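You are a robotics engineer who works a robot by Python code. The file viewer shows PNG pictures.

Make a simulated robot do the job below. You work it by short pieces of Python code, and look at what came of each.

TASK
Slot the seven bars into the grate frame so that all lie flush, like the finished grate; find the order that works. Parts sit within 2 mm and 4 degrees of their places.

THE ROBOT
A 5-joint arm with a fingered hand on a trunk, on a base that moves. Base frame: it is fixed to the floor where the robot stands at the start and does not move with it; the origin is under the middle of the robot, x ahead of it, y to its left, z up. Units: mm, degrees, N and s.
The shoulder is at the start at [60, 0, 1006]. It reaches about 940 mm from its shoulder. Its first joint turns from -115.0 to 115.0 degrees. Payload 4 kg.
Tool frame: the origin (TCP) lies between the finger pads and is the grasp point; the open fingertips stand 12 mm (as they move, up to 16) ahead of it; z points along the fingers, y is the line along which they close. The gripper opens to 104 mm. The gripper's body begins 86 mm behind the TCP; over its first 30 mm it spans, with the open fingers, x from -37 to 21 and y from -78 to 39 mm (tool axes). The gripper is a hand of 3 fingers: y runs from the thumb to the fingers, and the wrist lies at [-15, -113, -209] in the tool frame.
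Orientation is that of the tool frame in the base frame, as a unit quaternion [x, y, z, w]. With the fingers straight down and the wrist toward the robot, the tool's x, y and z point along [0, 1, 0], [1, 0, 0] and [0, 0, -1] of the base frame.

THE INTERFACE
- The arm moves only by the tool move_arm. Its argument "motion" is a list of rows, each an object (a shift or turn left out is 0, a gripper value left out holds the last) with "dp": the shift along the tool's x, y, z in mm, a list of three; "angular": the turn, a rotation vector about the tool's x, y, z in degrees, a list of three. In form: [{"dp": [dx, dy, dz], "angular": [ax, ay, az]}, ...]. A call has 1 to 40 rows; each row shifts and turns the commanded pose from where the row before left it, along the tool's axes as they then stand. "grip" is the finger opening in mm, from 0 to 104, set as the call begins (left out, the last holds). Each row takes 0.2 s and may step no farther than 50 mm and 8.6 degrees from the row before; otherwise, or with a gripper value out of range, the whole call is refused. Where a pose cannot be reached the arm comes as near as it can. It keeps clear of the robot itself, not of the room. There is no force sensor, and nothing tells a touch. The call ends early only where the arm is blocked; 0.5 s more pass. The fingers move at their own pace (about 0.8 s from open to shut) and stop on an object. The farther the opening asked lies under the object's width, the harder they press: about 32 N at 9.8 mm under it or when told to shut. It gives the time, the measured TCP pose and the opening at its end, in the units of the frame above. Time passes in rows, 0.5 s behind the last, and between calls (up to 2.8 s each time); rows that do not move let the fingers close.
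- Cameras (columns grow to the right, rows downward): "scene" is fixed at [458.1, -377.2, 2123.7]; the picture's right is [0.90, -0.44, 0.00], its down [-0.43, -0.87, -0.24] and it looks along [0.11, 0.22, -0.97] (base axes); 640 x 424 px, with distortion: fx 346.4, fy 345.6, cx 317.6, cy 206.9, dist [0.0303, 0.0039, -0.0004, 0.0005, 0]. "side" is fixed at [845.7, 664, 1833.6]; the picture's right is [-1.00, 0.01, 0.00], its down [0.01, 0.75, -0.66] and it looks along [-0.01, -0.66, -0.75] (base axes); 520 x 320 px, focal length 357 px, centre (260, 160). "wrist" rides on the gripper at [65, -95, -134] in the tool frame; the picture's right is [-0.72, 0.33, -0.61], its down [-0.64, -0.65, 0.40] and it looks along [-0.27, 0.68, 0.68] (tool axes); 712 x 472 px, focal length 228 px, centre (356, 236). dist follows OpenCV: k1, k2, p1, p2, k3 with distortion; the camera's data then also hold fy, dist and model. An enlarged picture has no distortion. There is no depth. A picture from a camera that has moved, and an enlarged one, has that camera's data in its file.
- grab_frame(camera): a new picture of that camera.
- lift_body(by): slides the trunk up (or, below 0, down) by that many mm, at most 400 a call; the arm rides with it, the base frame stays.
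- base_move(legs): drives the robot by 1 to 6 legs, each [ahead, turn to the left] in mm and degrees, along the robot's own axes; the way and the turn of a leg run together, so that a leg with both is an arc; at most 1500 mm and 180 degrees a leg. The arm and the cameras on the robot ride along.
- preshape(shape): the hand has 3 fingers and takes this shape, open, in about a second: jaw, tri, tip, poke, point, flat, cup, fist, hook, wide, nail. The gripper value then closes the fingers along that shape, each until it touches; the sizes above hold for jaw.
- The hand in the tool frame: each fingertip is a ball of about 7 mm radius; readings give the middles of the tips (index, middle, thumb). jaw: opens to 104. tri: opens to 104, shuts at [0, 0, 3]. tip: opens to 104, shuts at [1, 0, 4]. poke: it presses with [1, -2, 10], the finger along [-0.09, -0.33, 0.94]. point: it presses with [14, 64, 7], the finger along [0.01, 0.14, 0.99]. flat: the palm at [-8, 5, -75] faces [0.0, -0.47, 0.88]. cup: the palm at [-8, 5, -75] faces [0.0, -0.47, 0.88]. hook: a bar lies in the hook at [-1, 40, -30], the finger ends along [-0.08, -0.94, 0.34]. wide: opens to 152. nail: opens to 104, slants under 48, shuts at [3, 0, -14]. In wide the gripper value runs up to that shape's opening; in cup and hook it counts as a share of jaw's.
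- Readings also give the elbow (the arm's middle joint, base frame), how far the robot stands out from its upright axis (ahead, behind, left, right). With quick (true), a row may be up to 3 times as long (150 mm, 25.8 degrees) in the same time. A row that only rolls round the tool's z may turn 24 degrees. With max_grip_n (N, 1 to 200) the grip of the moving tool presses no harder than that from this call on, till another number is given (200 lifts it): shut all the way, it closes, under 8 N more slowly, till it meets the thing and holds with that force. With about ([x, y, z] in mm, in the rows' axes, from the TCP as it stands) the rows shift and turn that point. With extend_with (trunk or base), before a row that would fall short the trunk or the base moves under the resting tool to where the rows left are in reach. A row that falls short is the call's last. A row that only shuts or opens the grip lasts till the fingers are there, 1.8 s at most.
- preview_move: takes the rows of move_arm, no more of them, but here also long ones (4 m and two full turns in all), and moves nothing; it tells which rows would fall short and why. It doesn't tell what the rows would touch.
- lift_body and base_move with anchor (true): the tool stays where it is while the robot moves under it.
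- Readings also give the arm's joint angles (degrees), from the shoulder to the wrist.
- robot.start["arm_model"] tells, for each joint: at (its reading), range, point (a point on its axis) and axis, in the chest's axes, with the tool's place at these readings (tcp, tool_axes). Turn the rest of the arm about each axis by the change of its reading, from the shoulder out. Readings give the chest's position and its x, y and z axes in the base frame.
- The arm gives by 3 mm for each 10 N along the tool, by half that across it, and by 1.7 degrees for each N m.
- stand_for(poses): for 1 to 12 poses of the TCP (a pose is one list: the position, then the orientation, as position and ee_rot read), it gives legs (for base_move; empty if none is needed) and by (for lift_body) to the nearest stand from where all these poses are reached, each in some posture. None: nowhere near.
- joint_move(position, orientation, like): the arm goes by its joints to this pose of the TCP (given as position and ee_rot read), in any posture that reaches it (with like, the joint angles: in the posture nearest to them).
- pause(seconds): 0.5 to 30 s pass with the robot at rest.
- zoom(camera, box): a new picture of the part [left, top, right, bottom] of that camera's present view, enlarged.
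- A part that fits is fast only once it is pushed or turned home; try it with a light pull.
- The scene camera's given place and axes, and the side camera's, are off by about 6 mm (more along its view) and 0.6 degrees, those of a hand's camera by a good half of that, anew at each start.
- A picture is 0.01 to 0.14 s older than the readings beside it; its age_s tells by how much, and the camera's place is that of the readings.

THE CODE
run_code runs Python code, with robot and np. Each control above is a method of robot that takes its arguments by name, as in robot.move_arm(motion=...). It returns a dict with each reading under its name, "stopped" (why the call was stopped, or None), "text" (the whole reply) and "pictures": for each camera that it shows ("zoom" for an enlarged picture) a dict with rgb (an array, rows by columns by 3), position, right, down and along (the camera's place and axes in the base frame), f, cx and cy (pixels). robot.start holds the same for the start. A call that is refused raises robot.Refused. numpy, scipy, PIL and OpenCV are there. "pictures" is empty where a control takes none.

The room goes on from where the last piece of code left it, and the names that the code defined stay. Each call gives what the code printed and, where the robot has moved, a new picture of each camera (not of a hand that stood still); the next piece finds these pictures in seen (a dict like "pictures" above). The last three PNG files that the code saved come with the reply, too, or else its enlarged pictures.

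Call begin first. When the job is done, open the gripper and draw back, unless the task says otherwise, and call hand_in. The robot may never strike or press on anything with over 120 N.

Request:
begin()

```text
The code runs in /workdir/runs/start0.
clock: 0.0
position: [365.2, 234.5, 1019.3]
ee_rot: [0.464, 0.886, 0.002, -0.003]
grip_width: 103.7
shape: jaw
fingertips: [[5.7, 57.8, 2.5], [-11.2, 59.2, 4.6], [0.1, -58.9, 1.8]]
joint angles: [-35.2, -17.6, 0.0, 132.1, 0.0, 28.6, 0.7]
elbow: [3.4, -41.4, 1341.4]
trunk travel left (down, up): [-519.0, 471.0]
robot x, y, heading: [2.7, 0.4, -0.0]
stands out: [439.0, 286.0, 326.0, 326.0]
chest position: [0.2, -0.0, 1007.0]
chest axes: [[1.0, 0.0, 0.0], [0.0, 1.0, -0.0001], [0.0, 0.0001, 1.0]]
at 0 s; pictures: scene, wrist, side
```

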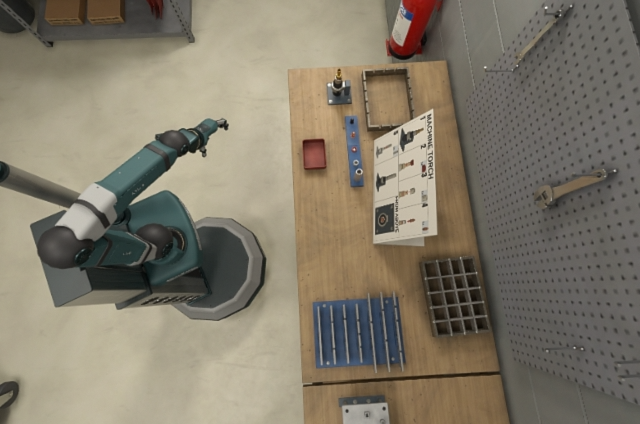

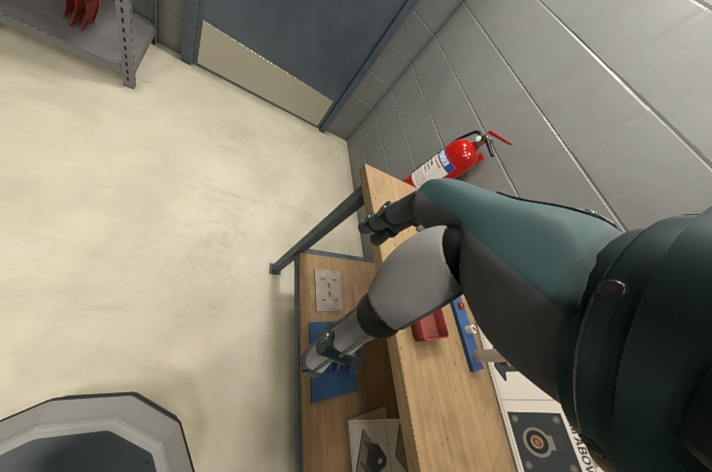

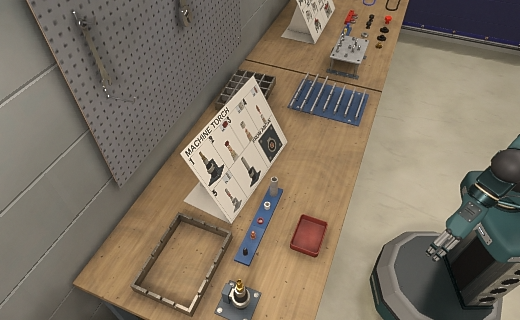

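```python
import json
from PIL import Image
print({k:v for k,v in robot.start.items() if k not in('pictures','text')})
for k,p in robot.start['pictures'].items():
    print(k,{a:b for a,b in p.items() if a!='rgb'})
def save(p,name):
    Image.fromarray(p['rgb']).save(name)
z1=robot.zoom(camera='scene',box=[300,275,420,385])['pictures']['zoom']
z2=robot.zoom(camera='scene',box=[400,245,510,345])['pictures']['zoom']
z3=robot.zoom(camera='scene',box=[340,55,440,145])['pictures']['zoom']
print({a:b for a,b in z1.items() if a!='rgb'}, z1['rgb'].shape)
```

```text
{'stopped': None, 'clock': 0.0, 'position': [365.2, 234.5, 1019.3], 'ee_rot': [0.464, 0.886, 0.002, -0.003], 'grip_width': 103.7, 'shape': 'jaw', 'fingertips': [[5.7, 57.8, 2.5], [-11.2, 59.2, 4.6], [0.1, -58.9, 1.8]], 'joint angles': [-35.2, -17.6, 0.0, 132.1, 0.0, 28.6, 0.7], 'elbow': [3.4, -41.4, 1341.4], 'trunk travel left (down, up)': [-519.0, 471.0], 'robot x, y, heading': [2.7, 0.4, -0.0], 'stands out': [439.0, 286.0, 326.0, 326.0], 'chest position': [0.2, -0.0, 1007.0], 'chest axes': [[1.0, 0.0, 0.0], [0.0, 1.0, -0.0001], [0.0, 0.0001, 1.0]], 'arm_model': {'at': [-35.2, -17.63, 0.0, 132.05, 0.0, 28.57, 0.68], 'range': [[-112.0, 112.0], [-18.0, 155.0], [0.0, 0.0], [2.0, 147.0], [0.0, 0.0], [-115.0, 115.0], [-172.0, 172.0]], 'point': [[60.0, -0.1, -99.9], [60.0, -0.1, 0.1], [34.8, -17.9, 97.1], [5.1, -38.9, 334.8], [102.2, 29.6, 321.9], [281.6, 156.2, 222.2], [316.0, 180.5, 166.3]], 'axis': [[0.0, 0.0001, -1.0], [-0.5765, 0.8171, 0.0001], [0.0, 0.0, 0.0], [-0.5765, 0.8171, 0.0001], [0.0, 0.0, 0.0], [-0.5765, 0.8171, 0.0001], [0.4918, 0.3471, -0.7986]], 'slides': [False, False, False, False, False, False, False], 'tcp': [365.5, 234.4, 13.1], 'tool_axes': [[-0.5687, 0.8225, 0.0072], [0.8225, 0.5687, 0.0001], [-0.004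, 0.006, -1.0]]}}
scene {'position': array([ 458.1, -377.2, 2123.7]), 'right': array([ 0.8962, -0.4436,  0.    ]), 'down': array([-0.4302, -0.8692, -0.2437]), 'along': array([ 0.1081,  0.2184, -0.9698]), 'f': 346.4, 'cx': 317.6, 'cy': 206.9, 'fy': 345.6, 'dist': array([ 0.0303,  0.0039, -0.0004,  0.0005,  0.    ]), 'model': 'radial', 'age_s': 0.034}
wrist {'position': array([ 250.9,  233.6, 1154.3]), 'right': array([ 0.6794, -0.4091,  0.6092]), 'down': array([-0.1738, -0.8962, -0.4081]), 'along': array([ 0.7128,  0.1714, -0.68  ]), 'f': 227.6, 'cx': 356.0, 'cy': 236.0, 'age_s': 0.026}
side {'position': array([ 845.7,  664. , 1833.6]), 'right': array([-0.9999,  0.0104,  0.    ]), 'down': array([ 0.0078,  0.7517, -0.6594]), 'along': array([-0.0069, -0.6594, -0.7518]), 'f': 357.0, 'cx': 260.0, 'cy': 160.0, 'age_s': 0.037}
{'position': array([ 458.1, -377.2, 2123.7]), 'right': array([ 0.8962, -0.4436,  0.    ]), 'down': array([-0.4302, -0.8692, -0.2437]), 'along': array([ 0.1081,  0.2184, -0.9698]), 'f': 1340.0, 'cx': 156.6, 'cy': -263.1, 'age_s': 0.034} (422, 640, 3)
at 0 s; pictures: 002_zoom.png, 003_zoom.png, 004_zoom.png
```

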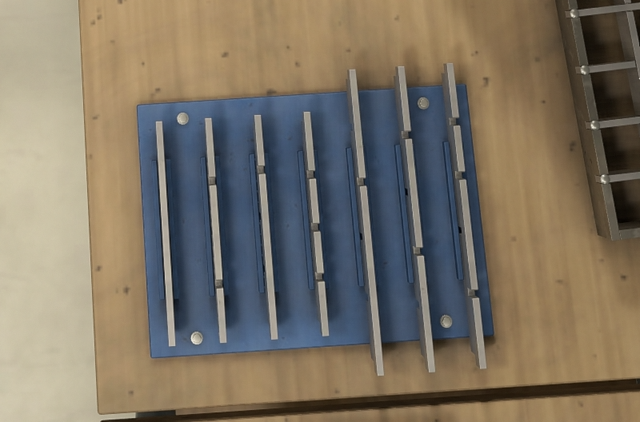

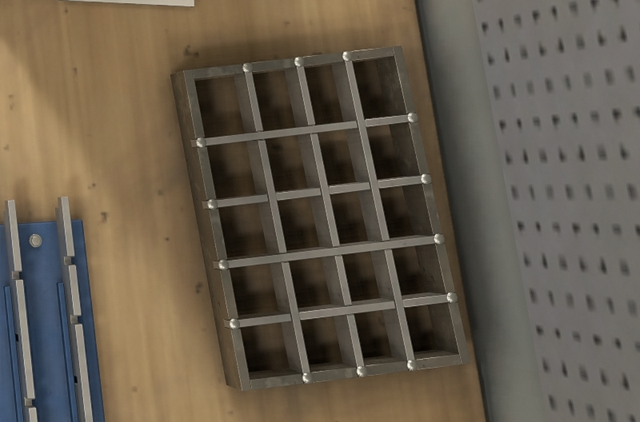

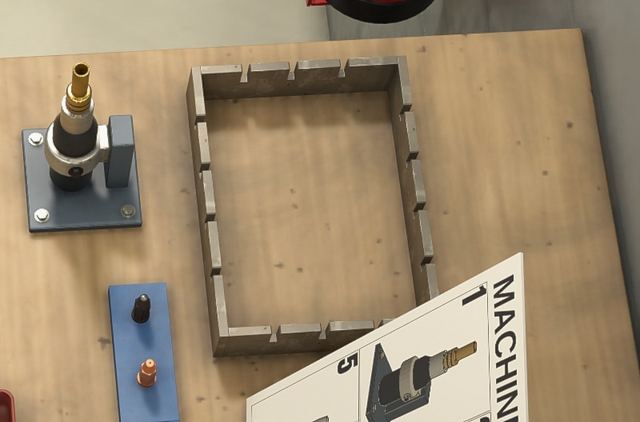

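```python
def zoom(cam,box,name=None):
    p=robot.zoom(camera=cam,box=box)['pictures']['zoom']
    return p
s1=zoom('side',[285,68,375,130])
s2=zoom('side',[120,200,250,320])
s3=zoom('side',[205,55,290,115])
for s in (s1,s2,s3): print({a:b for a,b in s.items() if a!='rgb'}, s['rgb'].shape)
```

```text
{'position': array([ 845.7,  664. , 1833.6]), 'right': array([-0.9999,  0.0104,  0.    ]), 'down': array([ 0.0078,  0.7517, -0.6594]), 'along': array([-0.0069, -0.6594, -0.7518]), 'f': 1842.5, 'cx': -101.3, 'cy': 474.8, 'age_s': 0.037} (320, 520, 3)
{'position': array([ 845.7,  664. , 1833.6]), 'right': array([-0.9999,  0.0104,  0.    ]), 'down': array([ 0.0078,  0.7517, -0.6594]), 'along': array([-0.0069, -0.6594, -0.7518]), 'f': 951.9, 'cx': 460.0, 'cy': -106.7, 'age_s': 0.037} (320, 520, 3)
{'position': array([ 845.7,  664. , 1833.6]), 'right': array([-0.9999,  0.0104,  0.    ]), 'down': array([ 0.0078,  0.7517, -0.6594]), 'along': array([-0.0069, -0.6594, -0.7518]), 'f': 1903.9, 'cx': 326.7, 'cy': 560.0, 'age_s': 0.037} (320, 520, 3)
at 0 s; pictures: 005_zoom.png, 006_zoom.png, 007_zoom.png
```

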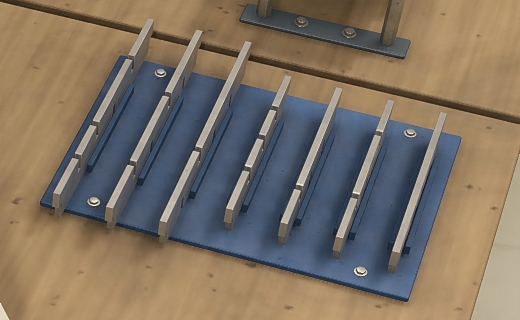

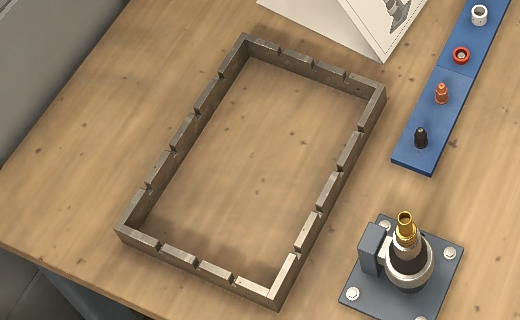

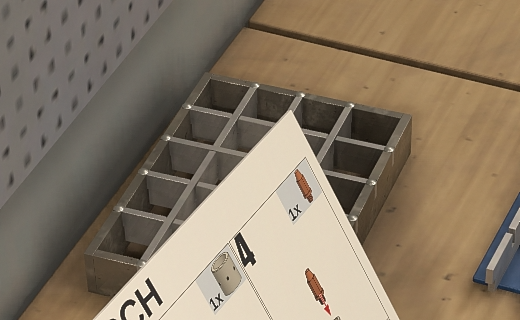

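```python
import cv2
from scipy.spatial.transform import Rotation as Rot
np.set_printoptions(precision=2,suppress=True,linewidth=160)
def camR(p):
    M=np.array([p['right'],p['down'],p['along']],float)
    u,s,vt=np.linalg.svd(M); return u@vt
def ray(p,uv):
    fy=p.get('fy',p['f'])
    if p.get('dist') is not None:
        K=np.array([[p['f'],0,p['cx']],[0,fy,p['cy']],[0,0,1]])
        xy=cv2.undistortPoints(np.array([[uv]],float),K,np.array(p['dist'],float))[0,0]
    else: xy=[(uv[0]-p['cx'])/p['f'],(uv[1]-p['cy'])/fy]
    d=camR(p).T@np.array([xy[0],xy[1],1.]); return np.array(p['position'],float),d/np.linalg.norm(d)
def onz(p,uv,z):
    o,d=ray(p,uv); return o+d*(z-o[2])/d[2]
def proj(p,X):
    X=np.atleast_2d(X); c=(X-p['position'])@camR(p).T
    x=c[:,0]/c[:,2]; y=c[:,1]/c[:,2]
    if p.get('dist') is not None:
        k1,k2,p1,p2,k3=p['dist']; r2=x*x+y*y; k=1+k1*r2+k2*r2*r2+k3*r2**3
        x,y=x*k+2*p1*x*y+p2*(r2+2*x*x), y*k+p1*(r2+2*y*y)+2*p2*x*y
    return np.c_[p['f']*x+p['cx'],p.get('fy',p['f'])*y+p['cy']]
def tri(*obs):
    A=np.zeros((3,3));b=np.zeros(3);rs=[]
    for p,uv in obs:
        o,d=ray(p,uv);M=np.eye(3)-np.outer(d,d);A+=M;b+=M@o;rs.append((o,M))
    X=np.linalg.solve(A,b); return X,[round(float(np.linalg.norm(M@(X-o))),1) for o,M in rs]
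sc=robot.start['pictures']['scene']; sd=robot.start['pictures']['side']; w0=robot.start['pictures']['wrist']
print('frame top corners')
for a,b in [((192,67),(276,297)),((406,56),(115,229)),((218,336),(386,85))]:
    print(tri((z3,a),(s2,b)))
print('rack bolts')
for a,b in [((182,119),(361,271)),((196,338),(410,133)),((423,103),(94,201)),((446,321),(161,73))]:
    print(tri((z1,a),(s1,b)))
print('bar ends')
for a,b in [((159,122),(394,250)),((171,345),(443,113)),((352,70),(163,219)),((380,374),(248,42)),((449,64),(57,191)),((483,367),(151,19))]:
    print(tri((z1,a),(s1,b)))
print('sign')
for a,b in [((433,109),(180,153)),((437,235),(254,77)),((374,143),(231,222)),((374,243),(287,141))]:
    print(tri((sc,a),(sd,b)))
print('bench corner',tri((sc,(447,61)),(sd,(73,284))))
print('torch tip',tri((z3,(81,68)),(s2,(405,216))))
print('grate',tri((z2,(183,71)),(s3,(372,222))),tri((z2,(241,378)),(s3,(411,115))),tri((z2,(463,355)),(s3,(209,73))))
```

```text
frame top corners
(array([1022.37,  345.11,  873.62]), [0.1, 0.1])
(array([1197.48,  273.79,  869.4 ]), [0.8, 0.8])
(array([923.44, 109.65, 868.9 ]), [1.3, 1.3])
rack bolts
(array([ 462.98, -424.85,  834.  ]), [2.0, 2.0])
(array([ 390.17, -598.34,  834.75]), [2.1, 2.1])
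(array([ 669.78, -511.16,  834.97]), [1.9, 1.9])
(array([ 596.36, -684.61,  835.28]), [1.7, 1.7])
bar ends
(array([ 443.48, -417.05,  863.04]), [2.4, 2.4])
(array([ 369.8 , -588.92,  863.19]), [2.3, 2.3])
(array([ 621.39, -454.1 ,  864.27]), [2.2, 2.2])
(array([ 521.62, -689.84,  863.93]), [2.2, 2.2])
(array([ 703.44, -488.71,  864.54]), [2.4, 2.4])
(array([ 604.06, -724.31,  864.5 ]), [1.9, 1.9])
sign
(array([1062.28,  -14.95, 1091.  ]), [1.6, 1.6])
(array([ 856.9 , -381.4 , 1084.34]), [1.2, 1.2])
(array([929.16,  51.42, 828.56]), [4.6, 4.6])
(array([ 729.3 , -305.78,  838.09]), [1.3, 1.3])
bench corner (array([1382.56,  247.75,  824.08]), [1.8, 1.8])
torch tip (array([890.89, 314.76, 991.91]), [1.1, 1.1])
grate (array([ 807.96, -434.74,  957.44]), [7.2, 7.2]) (array([ 759.29, -673.51,  875.1 ]), [1.6, 1.6]) (array([ 930.69, -738.89,  872.49]), [2.4, 2.4])
at 0 s; pictures: none, as the robot has not moved
```

```python
TH=np.radians(-23.0)
U=np.array([np.cos(TH),np.sin(TH),0]);V=np.array([-np.sin(TH),np.cos(TH),0]);Z=np.array([0,0,1.])
RB=np.c_[U,V,Z]
def tob(X): return np.asarray(X,float)@RB
def tow(X): return np.asarray(X,float)@RB.T
def rect(p,u0,u1,v0,v1,z,s,grid=None):
    # picture: right = +u, up = +v
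    us=np.arange(u0,u1,1/s);vs=np.arange(v1,v0,-1/s)
    uu,vv=np.meshgrid(us,vs)
    X=tow(np.c_[uu.ravel(),vv.ravel(),np.full(uu.size,z)])
    q=proj(p,X).astype(np.float32)
    im=cv2.remap(p['rgb'],q[:,0].reshape(uu.shape)-0.5,q[:,1].reshape(uu.shape)-0.5,cv2.INTER_CUBIC)
    im=np.ascontiguousarray(im)
    if grid:
        for u in np.arange(np.ceil(u0/grid)*grid,u1,grid):
            x=int((u-u0)*s);cv2.line(im,(x,0),(x,8),(255,255,0),1);cv2.putText(im,str(int(u)),(x+2,20),0,0.35,(255,255,0),1)
        for v in np.arange(np.ceil(v0/grid)*grid,v1,grid):
            y=int((v1-v)*s);cv2.line(im,(0,y),(8,y),(255,255,0),1);cv2.putText(im,str(int(v)),(10,y+4),0,0.35,(255,255,0),1)
    return im
Image.fromarray(rect(sc,-400,1300,-700,1300,826,0.5,100)).save('a.png')
Image.fromarray(rect(sc,-900,1500,-900,1900,0,0.35,200)).save('b.png')
for X in [[1022.37,345.11,873.62],[1197.48,273.79,869.4],[923.44,109.65,868.9],[443.48,-417.05,863.04],[369.8,-588.92,863.19],[621.39,-454.1,864.27],[521.62,-689.84,863.93],[703.44,-488.71,864.54],[604.06,-724.31,864.5],[1062.28,-14.95,1091],[856.9,-381.4,1084.34],[929.16,51.42,828.56],[729.3,-305.78,838.09],[1382.56,247.75,824.08],[890.89,314.76,991.91]]:
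    print(tob(X))
for uv in [(288,70),(302,382),(497,371)]: print(tob(onz(sc,uv,826)))
z4=zoom('scene',[340,0,500,106])
```

```text
[806.25 717.15 873.62]
[995.31 719.92 869.4 ]
[807.19 461.75 868.9 ]
[ 571.18 -210.62  863.04]
[ 570.51 -397.61  863.19]
[ 749.42 -175.2   864.27]
[ 749.7  -431.19  863.93]
[ 838.47 -175.    864.54]
[ 839.05 -430.71  864.5 ]
[ 983.68  401.3  1091.  ]
[ 937.81  -16.26 1084.34]
[835.2  410.38 828.56]
[790.8    3.49 838.09]
[1175.85  768.26  824.08]
[697.08 637.84 991.91]
[496.97 766.92 826.  ]
[ 499.05 -454.6   826.  ]
[1163.74 -454.66  826.  ]
at 0 s; pictures: a.png, b.png
```

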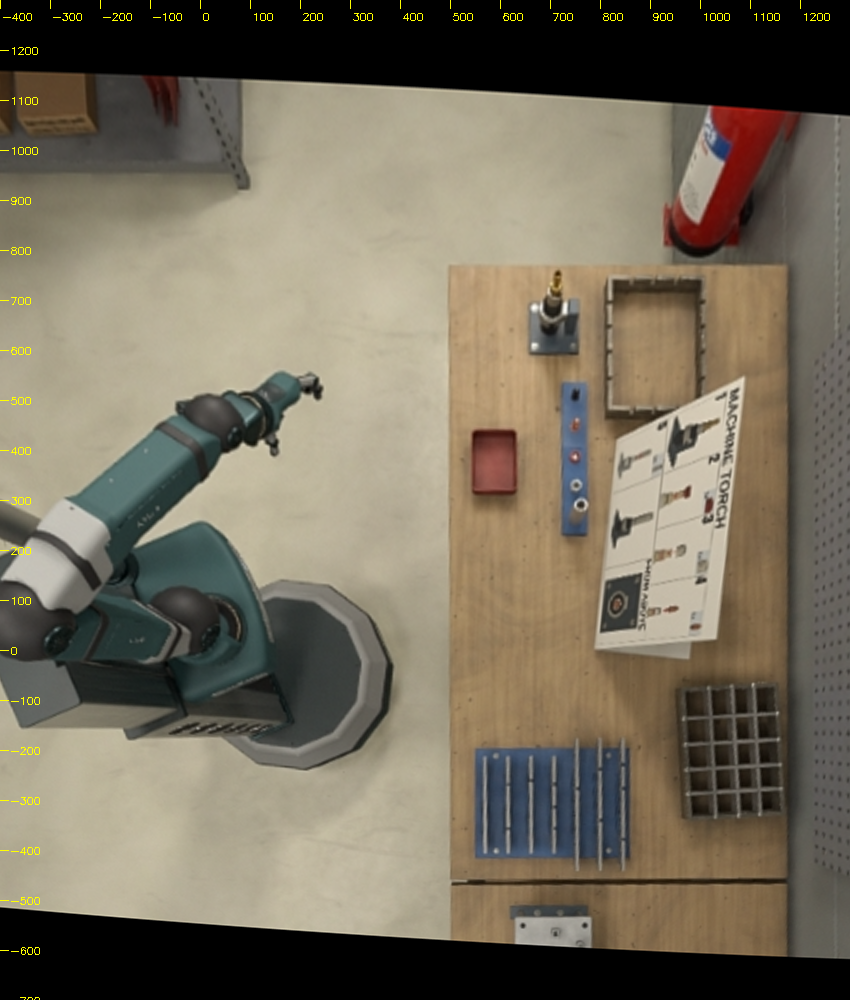

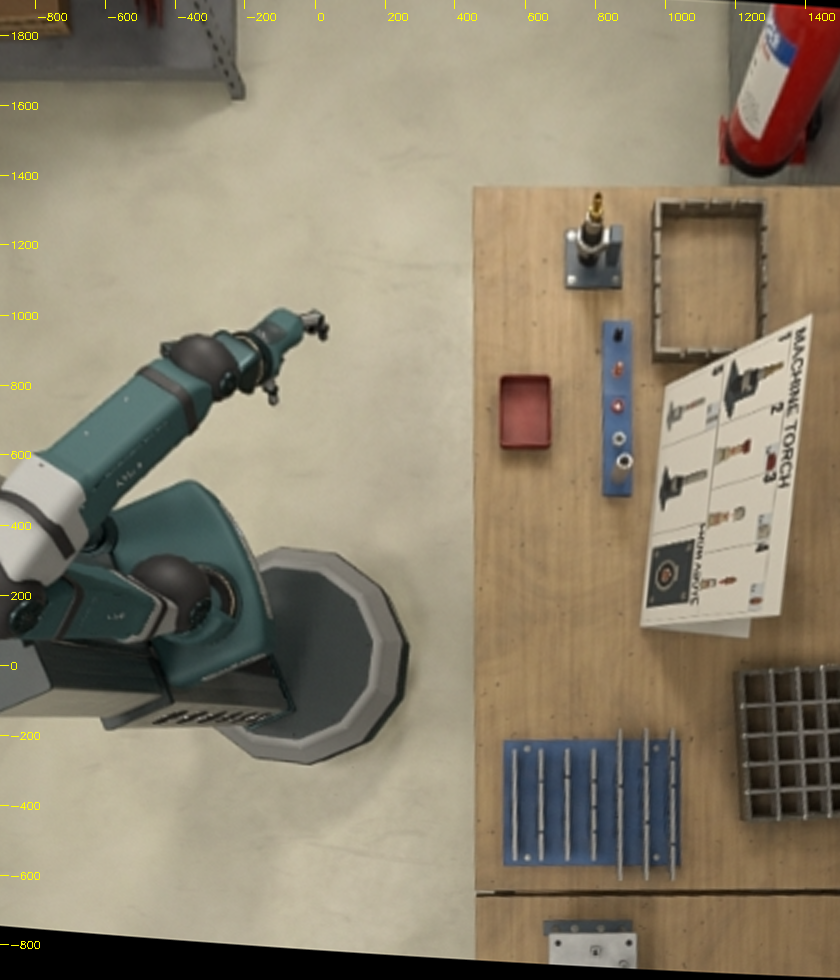

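```python
import time
AM=robot.start['arm_model']
ACT=[0,1,3,5,6]
def fk_chest(q):
    T=np.eye(4)
    for i in ACT:
        ax=np.array(AM['axis'][i]);ax=ax/np.linalg.norm(ax);pt=np.array(AM['point'][i])
        R=Rot.from_rotvec(ax*np.radians(q[i]-AM['at'][i])).as_matrix()
        A=np.eye(4);A[:3,:3]=R;A[:3,3]=pt-R@pt;T=T@A
    M=np.eye(4);Rm=np.array(AM['tool_axes']).T;u,s,vt=np.linalg.svd(Rm);M[:3,:3]=u@vt;M[:3,3]=AM['tcp']
    return T@M
def chestT(r):
    C=np.eye(4);Rm=np.array(r['chest axes']).T;u,s,vt=np.linalg.svd(Rm);C[:3,:3]=u@vt;C[:3,3]=r['chest position'];return C
def poseT(r):
    T=np.eye(4);T[:3,:3]=Rot.from_quat(r['ee_rot']).as_matrix();T[:3,3]=r['position'];return T
r=robot.start
print(chestT(r)@fk_chest(r['joint angles']));print(poseT(r))
T0=poseT(r)
print('roll axis in tool',np.array(AM['tool_axes'])@np.array(AM['axis'][6]))
print('wrist in tool',np.array(AM['tool_axes'])@(np.array(AM['point'][5])-AM['tcp']),np.array(AM['tool_axes'])@(np.array(AM['point'][6])-AM['tcp']))
z5=zoom('wrist',[340,110,540,240])
z6=zoom('scene',[370,0,470,66])
for z in (z5,z6):print({a:b for a,b in z.items() if a!='rgb'}, z['rgb'].shape)
```

```text
[[  -0.57    0.82   -0.01  365.38]
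 [   0.82    0.57    0.    234.19]
 [   0.01   -0.     -1.   1019.42]
 [   0.      0.      0.      1.  ]]
[[  -0.57    0.82   -0.    365.2 ]
 [   0.82    0.57    0.01  234.5 ]
 [   0.01    0.     -1.   1019.3 ]
 [   0.      0.      0.      1.  ]]
roll axis in tool [0.  0.6 0.8]
wrist in tool [ -15.1  -113.46 -209.23] [ -15.08  -71.35 -153.33]
{'position': array([ 250.9,  233.6, 1154.3]), 'right': array([ 0.68, -0.41,  0.61]), 'down': array([-0.17, -0.9 , -0.41]), 'along': array([ 0.71,  0.17, -0.68]), 'f': 810.3, 'cx': 57.0, 'cy': 453.2, 'age_s': 0.026} (472, 712, 3)
{'position': array([ 458.1, -377.2, 2123.7]), 'right': array([ 0.9 , -0.44,  0.  ]), 'down': array([-0.43, -0.87, -0.24]), 'along': array([ 0.11,  0.22, -0.97]), 'f': 2241.8, 'cx': -334.4, 'cy': 1325.0, 'age_s': 0.034} (422, 640, 3)
at 0 s; pictures: 009_zoom.png, 010_zoom.png
```

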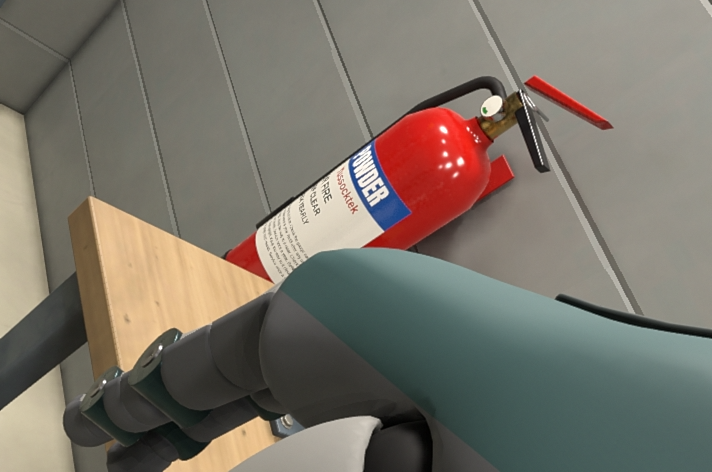

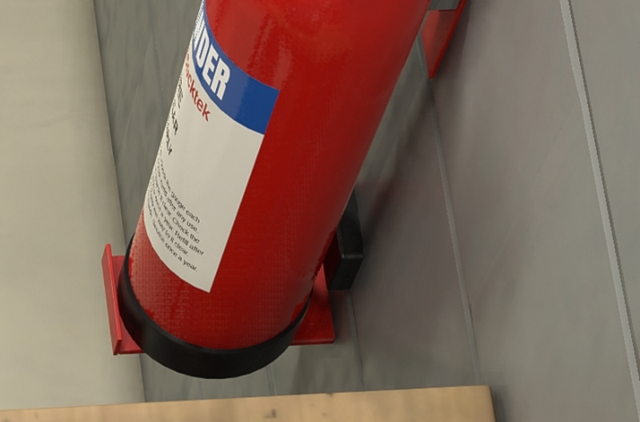

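```python
for a,b in [((265,135),(384,232)),((278,92),(412,211))]:
    X,e=tri((z6,a),(z5,b));print(tob(X),e)
def onu(p,uv,u):
    o,d=ray(p,uv);o=tob(o);d=tob(d);return o+d*(u-o[0])/d[0]
def onv(p,uv,v):
    o,d=ray(p,uv);o=tob(o);d=tob(d);return o+d*(v-o[1])/d[1]
print('wall foot',tob(onz(z6,(145,390),0)),tob(onz(z6,(95,0),0)))
for uv in [(335,342),(430,78)]: print('bracket',onu(z6,uv,1180))
print('room corner',tob(onz(w0,(347,138),0)),'door',tob(onz(w0,(322,130),0)),tob(onz(w0,(186,64),0)))
print('shelf foot',tob(onz(w0,(130,87),0)),tob(onz(sc,(191,42),0)))
print('bench leg',tob(onz(w0,(275,270),0)))
print('handle',onu(z5,(612,127),1100),onu(z5,(548,170),1100),onu(z5,(500,130),1100),onu(z5,(490,78),1100))
print(tob(onz(z5,(90,197),826)))
```

```text
[1055.92  993.77  807.81] [0.6, 0.6]
[1053.16  992.86  849.86] [2.3, 2.3]
wall foot [1183.47 1384.23    0.  ] [1182.98 1900.43    0.  ]
bracket [1180.   1011.01  559.2 ]
bracket [1180.   1038.05  803.05]
room corner [1180.17 2115.74    0.  ] door [ 901.37 2039.24    0.  ] [ -57.26 1980.57    0.  ]
shelf foot [-217.61 1596.1     0.  ] [-226.39 1622.95    0.  ]
bench leg [547.28 725.82   0.  ]
handle [1100.    970.95 1064.24] [1100.    968.03  992.47] [1100.   1058.48  966.63] [1100.   1137.4   981.64]
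[489.76 758.62 826.  ]
at 0 s; pictures: none, as the robot has not moved
```

```python
from scipy.optimize import least_squares
S={'r':robot.start}
LOG=[]
def wrap(a): return (a+180)%360-180
def upd(r,show=True):
    S['r']=r;LOG.append({k:v for k,v in r.items() if k not in('pictures','text')})
    if show: st()
    return r
def basepose(r=None):
    r=r or S['r'];C=chestT(r);p=tob(C[:3,3]);x=tob(C[:3,0]);return np.array([p[0],p[1],np.degrees(np.arctan2(x[1],x[0]))])
def st(r=None):
    r=r or S['r'];T=poseT(r);R=RB.T@T[:3,:3]
    print('t',r['clock'],'stop',r['stopped'],'tcp',tob(T[:3,3]),'yaz %.2f yel %.2f xel %.2f'%(np.degrees(np.arctan2(R[1,1],R[0,1])),np.degrees(np.arcsin(R[2,1])),np.degrees(np.arcsin(R[2,0]))),'grip',r['grip_width'],'base',basepose(r),'cz',r['chest position'][2],'q',[r['joint angles'][i] for i in ACT])
def legs_to(u,v,h,back=None):
    b=basepose();d=np.array([u-b[0],v-b[1]]);L=np.linalg.norm(d);legs=[]
    cur=b[2]
    if L>3:
        a=np.degrees(np.arctan2(d[1],d[0]))
        cf=abs(wrap(a-cur))+abs(wrap(h-a));cb=abs(wrap(a+180-cur))+abs(wrap(h-a-180))
        if back is None: back=cb<cf
        if back: a=wrap(a+180);L=-L
        if abs(wrap(a-cur))>0.2: legs.append([0,float(wrap(a-cur))])
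        legs.append([float(L),0]);cur=a
    if abs(wrap(h-cur))>0.2: legs.append([0,float(wrap(h-cur))])
    return legs
def drive(u,v,h,back=None):
    l=legs_to(u,v,h,back);print('legs',np.array(l).tolist());return upd(robot.base_move(legs=l))
st()
r=upd(robot.lift_body(by=130));print(r['text'])
r=drive(120,-300,0,back=False);print(r['text'])
```

```text
t 0.0 stop None tcp [ 244.54  358.55 1019.3 ] yaz 57.72 yel 0.04 xel 0.41 grip 103.7 base [ 0.18  0.08 23.  ] cz 1007.0 q [-35.2, -17.6, 132.1, 28.6, 0.7]
t 2.1 stop None tcp [ 243.67  359.59 1148.7 ] yaz 57.72 yel 0.04 xel 0.41 grip 103.7 base [-0.59 -0.14 23.  ] cz 1135.9 q [-35.3, -17.6, 132.0, 28.6, 0.7]
clock: 2.1
position: [364.8, 235.8, 1148.7]
ee_rot: [0.464, 0.886, 0.002, -0.003]
grip_width: 103.7
shape: jaw
fingertips: [[5.7, 57.8, 2.5], [-11.2, 59.2, 4.6], [0.1, -58.9, 1.8]]
joint angles: [-35.3, -17.6, 0.0, 132.0, 0.0, 28.6, 0.7]
elbow: [4.9, -40.5, 1469.0]
trunk travel left (down, up): [-649.0, 341.0]
robot x, y, heading: [2.7, 0.4, -0.0]
stands out: [439.0, 286.0, 326.0, 326.0]
chest position: [-0.6, 0.1, 1135.9]
chest axes: [[1.0, 0.0, 0.0001], [0.0, 1.0, -0.0001], [-0.0001, 0.0001, 1.0]]
legs [[0.0, -91.09187655901808], [323.1978764332029, 0.0], [0.0, 68.0918762725392]]
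t 11.0 stop None tcp [ 483.18  -30.64 1147.5 ] yaz 38.78 yel -0.02 xel 0.41 grip 103.7 base [ 135.25 -290.99    4.19] cz 1135.7 q [-35.1, -17.7, 132.0, 28.6, 0.6]
clock: 11.0
position: [432.8, -217.0, 1147.5]
ee_rot: [0.603, 0.797, 0.002, -0.003]
grip_width: 103.7
shape: jaw
fingertips: [[5.7, 57.8, 2.5], [-11.2, 59.2, 4.6], [0.1, -58.9, 1.8]]
joint angles: [-35.1, -17.7, 0.0, 132.0, 0.0, 28.6, 0.6]
elbow: [3.4, -356.3, 1472.1]
trunk travel left (down, up): [-649.0, 341.0]
robot x, y, heading: [11.9, -321.0, -18.7]
stands out: [440.0, 286.0, 326.0, 326.0]
chest position: [10.8, -320.7, 1135.7]
chest axes: [[0.9466, -0.3225, 0.0], [0.3225, 0.9466, -0.0001], [0.0001, 0.0, 1.0]]
at 11 s; pictures: scene, wrist, side
```

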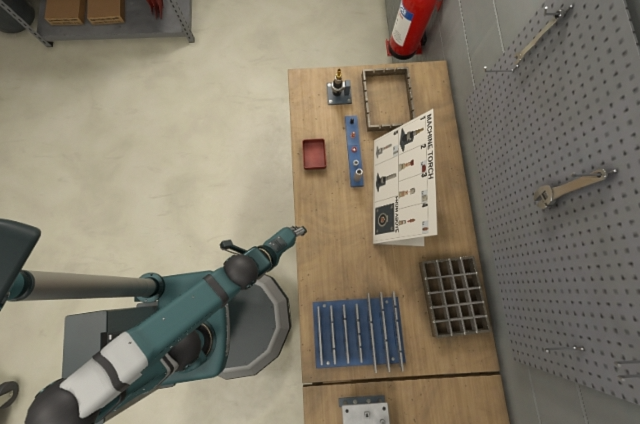

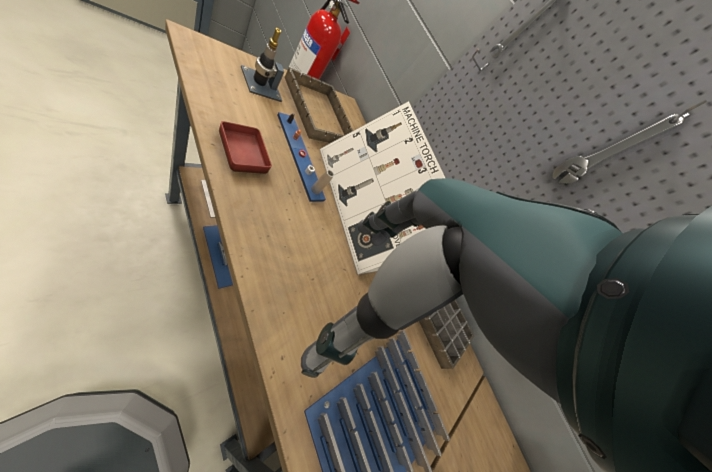

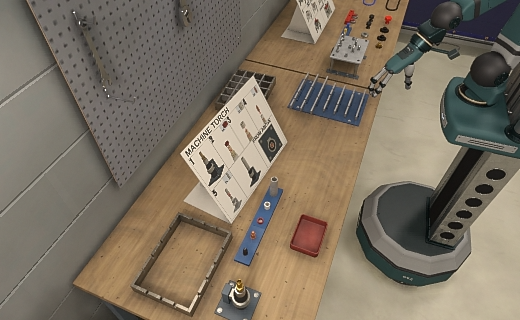

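```python
LO=np.array([AM['range'][i][0] for i in ACT]);HI=np.array([AM['range'][i][1] for i in ACT])
def q7(q5):
    q=[0.]*7
    for i,a in zip(ACT,q5): q[i]=float(a)
    return q
def q5(r=None):
    r=r or S['r'];return np.array([r['joint angles'][i] for i in ACT],float)
TB=np.eye(4);TB[:3,:3]=RB.T   # world -> bench
def Cb(r=None): return TB@chestT(r or S['r'])
def Tb(r=None): return TB@poseT(r or S['r'])
def mkC(u,v,h,z):
    C=np.eye(4);C[:3,:3]=Rot.from_euler('z',h,degrees=True).as_matrix();C[:3,3]=[u,v,z];return C
def fk(q,C=None): return (Cb() if C is None else C)@fk_chest(q7(q))
def ydir(az,el=0):
    az,el=np.radians([az,el]);return np.array([np.cos(az)*np.cos(el),np.sin(az)*np.cos(el),np.sin(el)])
def ik(p,y,q0=None,C=None,off=(0,0,0),axis=(0,1,0)):
    C=Cb() if C is None else C
    q0=q5() if q0 is None else np.array(q0,float)
    off=np.array(off,float);axis=np.array(axis,float)
    def f(q):
        T=C@fk_chest(q7(q));return np.r_[T[:3,3]+T[:3,:3]@off-p,300*(T[:3,:3]@axis-y)]
    s=least_squares(f,np.clip(q0,LO+1e-3,HI-1e-3),bounds=(LO,HI),xtol=1e-10)
    return s.x,float(np.linalg.norm(s.fun))
def rows_from(Ts):
    rows=[]
    for A,B in zip(Ts[:-1],Ts[1:]):
        D=np.linalg.inv(A)@B
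        rows.append({'dp':[float(x) for x in D[:3,3]],'angular':[float(x) for x in Rot.from_matrix(D[:3,:3]).as_rotvec(degrees=True)]})
    return rows
def run_rows(rows,show=True,**kw):
    for i in range(0,len(rows),40):
        r=upd(robot.move_arm(motion=rows[i:i+40],**kw),False)
        if r['stopped']: break
    if show or r['stopped']: st()
    return r
def jpath(qa,qb,step=35,ang=6):
    n=1
    while True:
        Ts=[fk(qa+(qb-qa)*t) for t in np.linspace(0,1,n+1)];rows=rows_from(Ts)
        if max(np.linalg.norm(x['dp']) for x in rows)<=step and max(np.linalg.norm(x['angular']) for x in rows)<=ang: return rows,Ts
        n+=max(1,n//4)
def jgo(qb,step=35,ang=6,**kw):
    rows,Ts=jpath(q5(),np.array(qb,float),step,ang);return run_rows(rows,**kw)
def lpath(p,y,step=30,ang=5,off=(0,0,0)):
    qa=q5();Ta=fk(qa);pa=Ta[:3,3]+Ta[:3,:3]@np.array(off,float);ya=Ta[:3,1]
    p=np.array(p,float)
    qb,e=ik(p,y,qa,off=off);assert e<0.5,('unreachable',e,qb)
    an=np.degrees(Rot.from_matrix(Ta[:3,:3].T@fk(qb)[:3,:3]).magnitude())
    n=int(max(1,np.ceil(np.linalg.norm(p-pa)/step),np.ceil(an/ang)))
    Ts=[Ta];q=qa
    for t in np.linspace(0,1,n+1)[1:]:
        yy=ya+(y-ya)*t;q,e=ik(pa+(p-pa)*t,yy/np.linalg.norm(yy),q,off=off);assert e<0.5,('unreachable on the way',e,q);Ts.append(fk(q))
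    return rows_from(Ts),Ts
def lgo(p,y,step=30,ang=5,off=(0,0,0),**kw):
    rows,Ts=lpath(p,y,step,ang,off);return run_rows(rows,**kw)
print(fk(q5()),Tb())
q,e=ik(np.array([600,-300,1000.]),ydir(0));print(q,e)
r=jgo(q);print(r['text'])
print(fk(q5()),Tb())
```

```text
[[  -0.63    0.78   -0.    483.25]
 [   0.78    0.63    0.01  -30.98]
 [   0.01    0.     -1.   1149.56]
 [   0.      0.      0.      1.  ]] [[  -0.63    0.78   -0.    483.18]
 [   0.78    0.63    0.01  -30.64]
 [   0.01   -0.     -1.   1147.5 ]
 [   0.      0.      0.      1.  ]]
[  7.8    2.43 141.22  -0.74  -4.53] 1.7428194862387267e-13
t 13.5 stop None tcp [ 597.94 -297.41 1000.8 ] yaz -0.00 yel -0.15 xel -2.51 grip 103.7 base [ 135.16 -291.03    4.11] cz 1135.7 q [7.5, 1.9, 141.6, -0.4, -4.1]
clock: 13.5
position: [434.2, -507.4, 1000.8]
ee_rot: [0.834, 0.552, -0.019, 0.011]
grip_width: 103.7
shape: jaw
fingertips: [[5.7, 57.8, 2.5], [-11.2, 59.2, 4.6], [0.1, -58.9, 1.8]]
joint angles: [7.5, 1.9, 0.0, 141.6, 0.0, -0.4, -4.1]
elbow: [111.3, -365.4, 1474.4]
joints allow a turn about the tool's z of: [0.0, 0.0]
trunk travel left (down, up): [-649.0, 341.0]
robot x, y, heading: [11.9, -321.0, -18.8]
stands out: [536.0, 286.0, 326.0, 326.0]
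chest position: [10.7, -320.7, 1135.7]
chest axes: [[0.9462, -0.3237, 0.0001], [0.3237, 0.9462, -0.0001], [0.0, 0.0001, 1.0]]
[[   0.      1.     -0.    596.91]
 [   1.     -0.     -0.04 -298.03]
 [  -0.04   -0.     -1.   1000.82]
 [   0.      0.      0.      1.  ]] [[  -0.      1.     -0.    597.94]
 [   1.     -0.     -0.04 -297.41]
 [  -0.04   -0.     -1.   1000.8 ]
 [   0.      0.      0.      1.  ]]
at 13 s; pictures: scene, wrist, side
```

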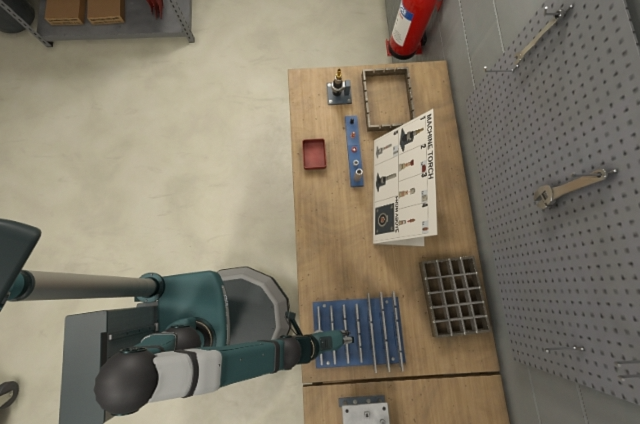

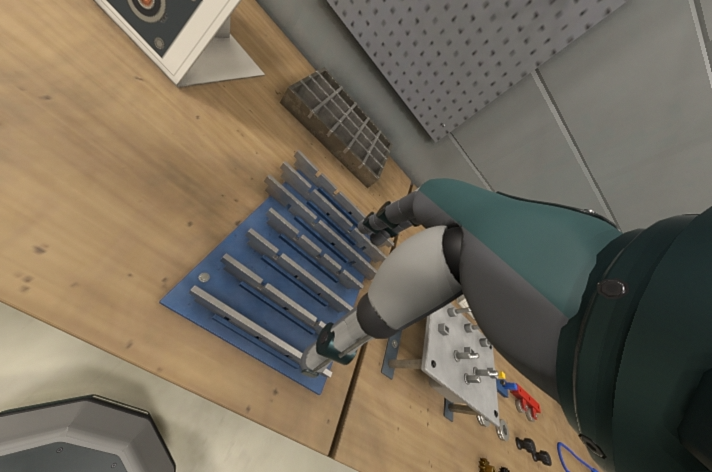

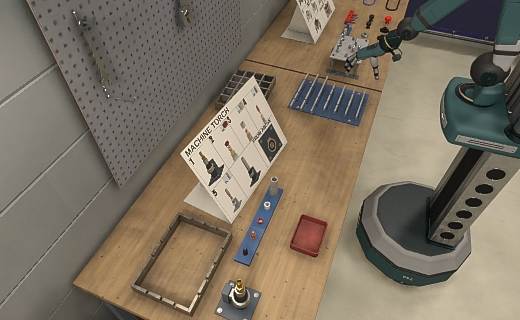

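```python
def B(p):
    # picture with pose in bench axes
    q=dict(p)
    for k in('position','right','down','along'): q[k]=tob(p[k])
    return q
SIZE={'wrist':(712,472),'scene':(640,424),'side':(520,320)}
def grab(cam='wrist'):
    r=robot.grab_frame(camera=cam);return B(r['pictures'][cam])
def zb(cam,box):
    r=robot.zoom(camera=cam,box=[float(x) for x in box]);p=B(r['pictures']['zoom']);p['cam']=cam;return p
def zoom_at(cam,pts,base=None,pad=8,maxz=6):
    base=base or grab(cam);q=proj(base,np.array(pts,float));W,H=SIZE[cam]
    lo=q.min(0)-pad;hi=q.max(0)+pad;c=(lo+hi)/2;w=max(hi[0]-lo[0],(hi[1]-lo[1])*W/H,W/maxz);w=min(w,W);h=w*H/W
    c[0]=np.clip(c[0],w/2,W-w/2);c[1]=np.clip(c[1],h/2,H-h/2)
    return zb(cam,[round(c[0]-w/2),round(c[1]-h/2),round(c[0]+w/2),round(c[1]+h/2)])
def sample(ps,X):
    # ps: list of pictures (later ones paint over earlier), X: HxWx3
    out=np.zeros(X.shape[:2]+(3,),np.uint8)
    for p in ps:
        q=proj(p,X.reshape(-1,3)).astype(np.float32);dz=(X.reshape(-1,3)-p['position'])@p['along']
        h,w=p['rgb'].shape[:2];m=((q[:,0]>0.5)&(q[:,0]<w-0.5)&(q[:,1]>0.5)&(q[:,1]<h-0.5)&(dz>0)).reshape(X.shape[:2])
        im=cv2.remap(p['rgb'],q[:,0].reshape(X.shape[:2])-0.5,q[:,1].reshape(X.shape[:2])-0.5,cv2.INTER_CUBIC,borderMode=cv2.BORDER_REPLICATE)
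        out[m]=im[m]
    return out
def upright(ps,target,f,W=1000,H=700,up=(0,0,1)):
    o=np.array(ps[0]['position']);a=np.array(target,float)-o;a/=np.linalg.norm(a);rt=np.cross(a,up);rt/=np.linalg.norm(rt);dn=np.cross(a,rt)
    xx,yy=np.meshgrid(np.arange(W)+.5-W/2,np.arange(H)+.5-H/2)
    X=o+100*(a+xx[...,None]/f*rt+yy[...,None]/f*dn)
    return {'rgb':sample(ps,X),'position':o,'right':rt,'down':dn,'along':a,'f':f,'cx':W/2,'cy':H/2}
def tiles(cam,pts,z=4,base=None,pad=6):
    base=base or grab(cam);q=proj(base,np.array(pts,float));W,H=SIZE[cam]
    lo=np.maximum(q.min(0)-pad,0);hi=np.minimum(q.max(0)+pad,[W,H]);w=round(W/z);h=round(w*H/W)
    nx=int(max(1,np.ceil((hi[0]-lo[0]-4)/(w-4))));ny=int(max(1,np.ceil((hi[1]-lo[1]-4)/(h-4))))
    xs=np.linspace(lo[0],hi[0]-w,nx) if nx>1 else [(lo[0]+hi[0]-w)/2];ys=np.linspace(lo[1],hi[1]-h,ny) if ny>1 else [(lo[1]+hi[1]-h)/2]
    out=[base]
    for y in ys:
        for x in xs:
            x=int(np.clip(round(x),0,W-w));y=int(np.clip(round(y),0,H-h));out.append(zb(cam,[x,y,x+w,y+h]))
    return out
def box(u0,u1,v0,v1,z0,z1): return np.array([[u,v,z] for u in(u0,u1) for v in(v0,v1) for z in(z0,z1)],float)
def look(pts,z=4,cam='wrist'):
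    ps=tiles(cam,pts,z);return {'ps':ps,'T':Tb(),'cam':cam}
q,e=ik(np.array([590,-440,985.]),ydir(-18));print(q,e)
r=jgo(q)
t=time.time();L1=look(box(560,850,-435,-170,830,865),3);print(len(L1['ps']),time.time()-t,robot.grab_frame(camera='wrist').keys())
up=upright(L1['ps'],[680,-300,850],1000,1200,900);save(up,'a.png')
```

```text
[ 26.85   7.41 138.48  -3.05  -5.93] 8.800817261452086e-13
t 15.1 stop None tcp [ 593.74 -441.07  985.6 ] yaz -17.91 yel 0.29 xel -3.79 grip 103.7 base [ 135.16 -291.03    4.11] cz 1135.7 q [26.8, 7.7, 138.0, -3.1, -6.1]
7 4.27083158493042 dict_keys(['stopped', 'text', 'taken', 'pictures'])
at 15 s; pictures: scene, wrist, side, a.png
```

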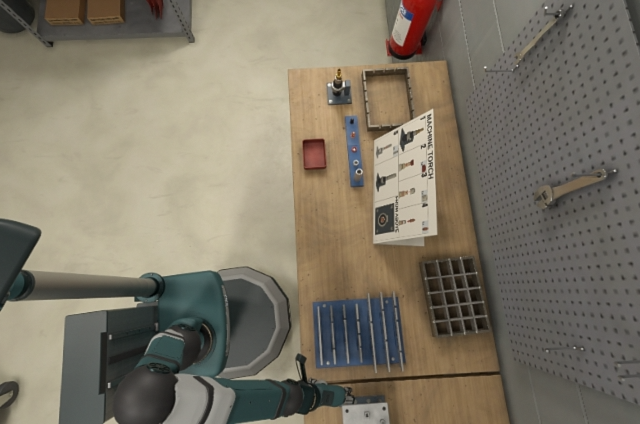

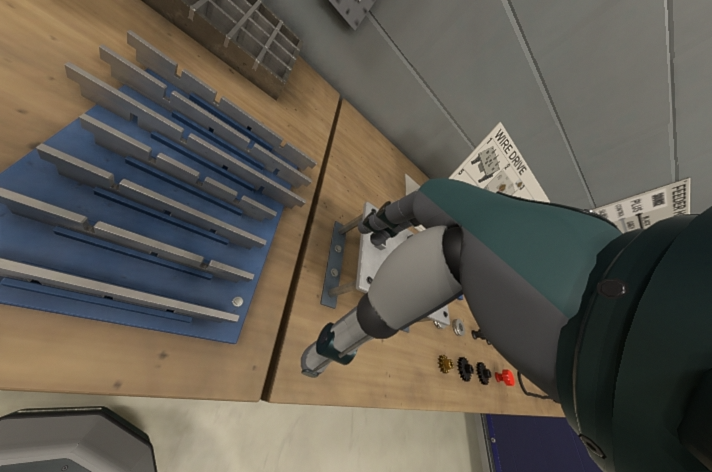

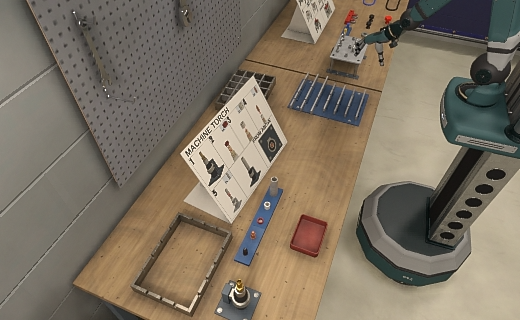

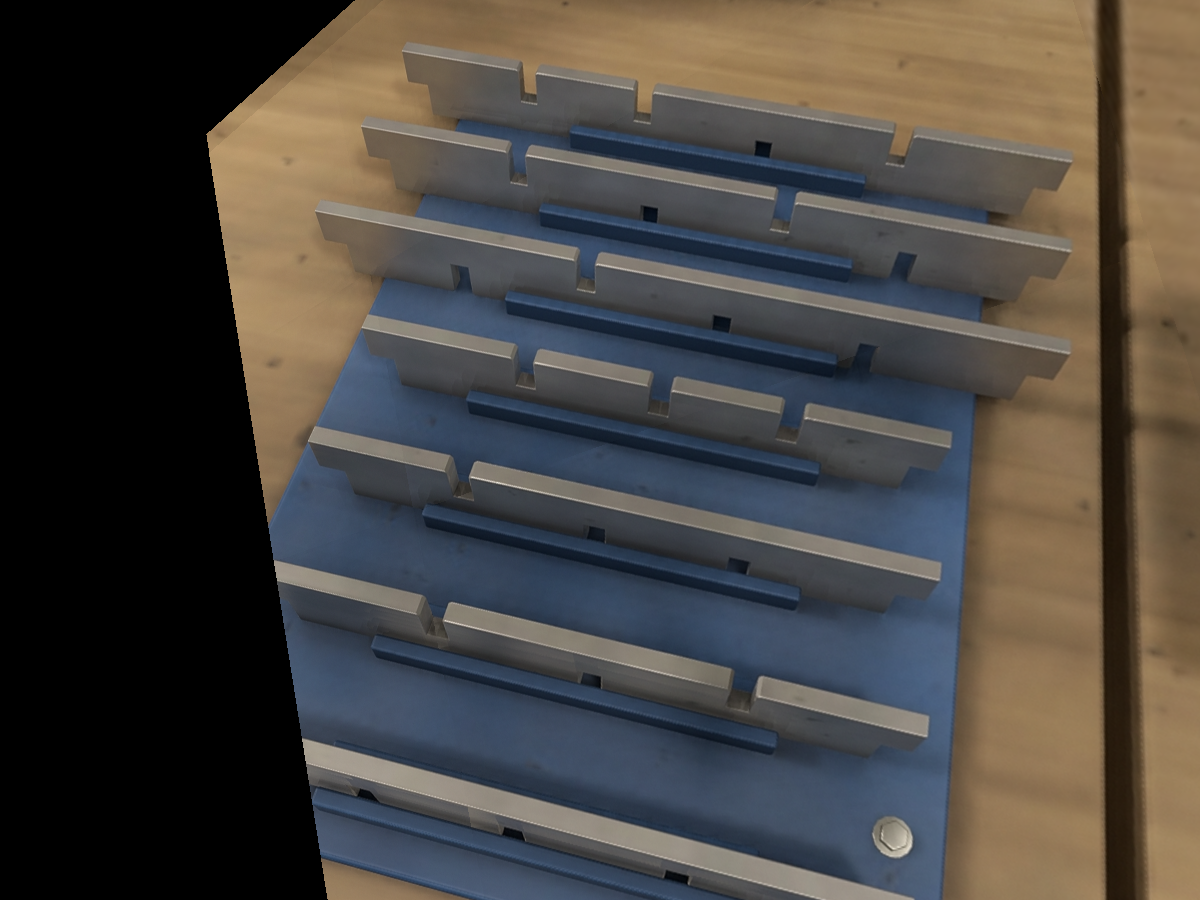

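```python
import pickle
def camT(L):
    p=L['ps'][0];T=np.eye(4);T[:3,:3]=camR(p).T;T[:3,3]=p['position'];return T
X0=np.linalg.inv(L1['T'])@camT(L1);print(X0)
def ikcam(pos,target,q0=None,C=None):
    a=np.array(target,float)-pos;a/=np.linalg.norm(a)
    return ik(np.array(pos,float),a,q0,C,off=X0[:3,3],axis=X0[:3,2])
views=[L1]
cands=[([640,-400,1010],-12),([560,-370,960],-5),([720,-420,1000],-25),([700,-330,1040],25),([760,-470,960],-35)]
for p,az in cands:
    q,e=ik(np.array(p,float),ydir(az));print(q,e,fk(q)[:3,2])
```

```text
[[  -0.72   -0.64   -0.27   64.87]
 [   0.33   -0.65    0.68  -95.96]
 [  -0.61    0.4     0.68 -134.56]
 [   0.      0.      0.      1.  ]]
[ 19.9    8.63 130.98   3.28  -4.74] 2.942436687142759e-13 [-0.01 -0.05 -1.  ]
[ 18.13   5.81 147.    -9.76 -11.26] 5.042971305573791 [-0.02 -0.12 -0.99]
[ 20.61  20.59 116.46   5.46  10.67] 1.3063299353506402e-11 [ 0.05  0.1  -0.99]
[  7.96  10.18 125.28   1.15 -37.15] 1.5153719198691433e-13 [ 0.18 -0.38 -0.91]
[ 24.54  31.47 107.61   2.46  18.37] 2.591885807403878e-13 [ 0.11  0.16 -0.98]
at 15 s; pictures: none, as the robot has not moved
```

```python
cands=[([640,-400,1010],-12),([720,-420,1000],-25),([700,-330,1040],25),([780,-400,1010],-50),([620,-330,1060],-45)]
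ims=[]
for p,az in cands:
    q,e=ik(np.array(p,float),ydir(az))
    if e>0.5: print('skip',p);continue
    jgo(q)
    L=look(box(545,860,-435,-170,830,865),3);views.append(L)
    print((np.linalg.inv(L['T'])@camT(L))[:3,3],len(L['ps']))
    ims.append(upright(L['ps'],[700,-300,850],420,600,450,up=(1,0,0.3))['rgb'])
while len(ims)<6: ims.append(ims[0]*0)
Image.fromarray(np.vstack([np.hstack(ims[:3]),np.hstack(ims[3:6])])).save('a.png')
```

```text
t 16.1 stop None tcp [ 640.44 -399.84 1007.5 ] yaz -11.92 yel 0.00 xel -2.97 grip 103.7 base [ 135.06 -291.06    4.11] cz 1135.7 q [20.0, 9.0, 131.0, 2.8, -4.9]
[  65.98  -93.91 -134.31] 7
t 17.2 stop None tcp [ 720.28 -420.82 1001.4 ] yaz -25.31 yel -0.49 xel 6.44 grip 103.7 base [ 135.06 -291.06    4.11] cz 1135.7 q [20.7, 20.4, 116.1, 6.5, 10.9]
[  65.96  -94.93 -134.94] 7
t 19.7 stop None tcp [ 700.53 -327.95 1038.8 ] yaz 25.41 yel 0.38 xel -25.09 grip 103.7 base [ 135.03 -290.97    4.11] cz 1135.7 q [7.8, 10.4, 125.6, 0.0, -37.7]
[  63.87  -94.24 -134.06] 7
t 23.6 stop None tcp [ 778.97 -400.14 1008.1 ] yaz -50.29 yel -0.63 xel 32.60 grip 103.7 base [ 135.38 -291.04    4.11] cz 1135.7 q [18.6, 24.6, 116.2, -7.9, 47.3]
[  65.95  -96.26 -133.69] 7
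t 25.4 stop None tcp [ 620.64 -331.44 1058.4 ] yaz -44.82 yel 0.25 xel 30.80 grip 103.7 base [ 135.42 -291.13    4.11] cz 1135.7 q [14.9, -5.2, 145.2, -6.9, 44.5]
[  65.4   -96.76 -134.04] 5
at 25 s; pictures: scene, wrist, side, a.png
```

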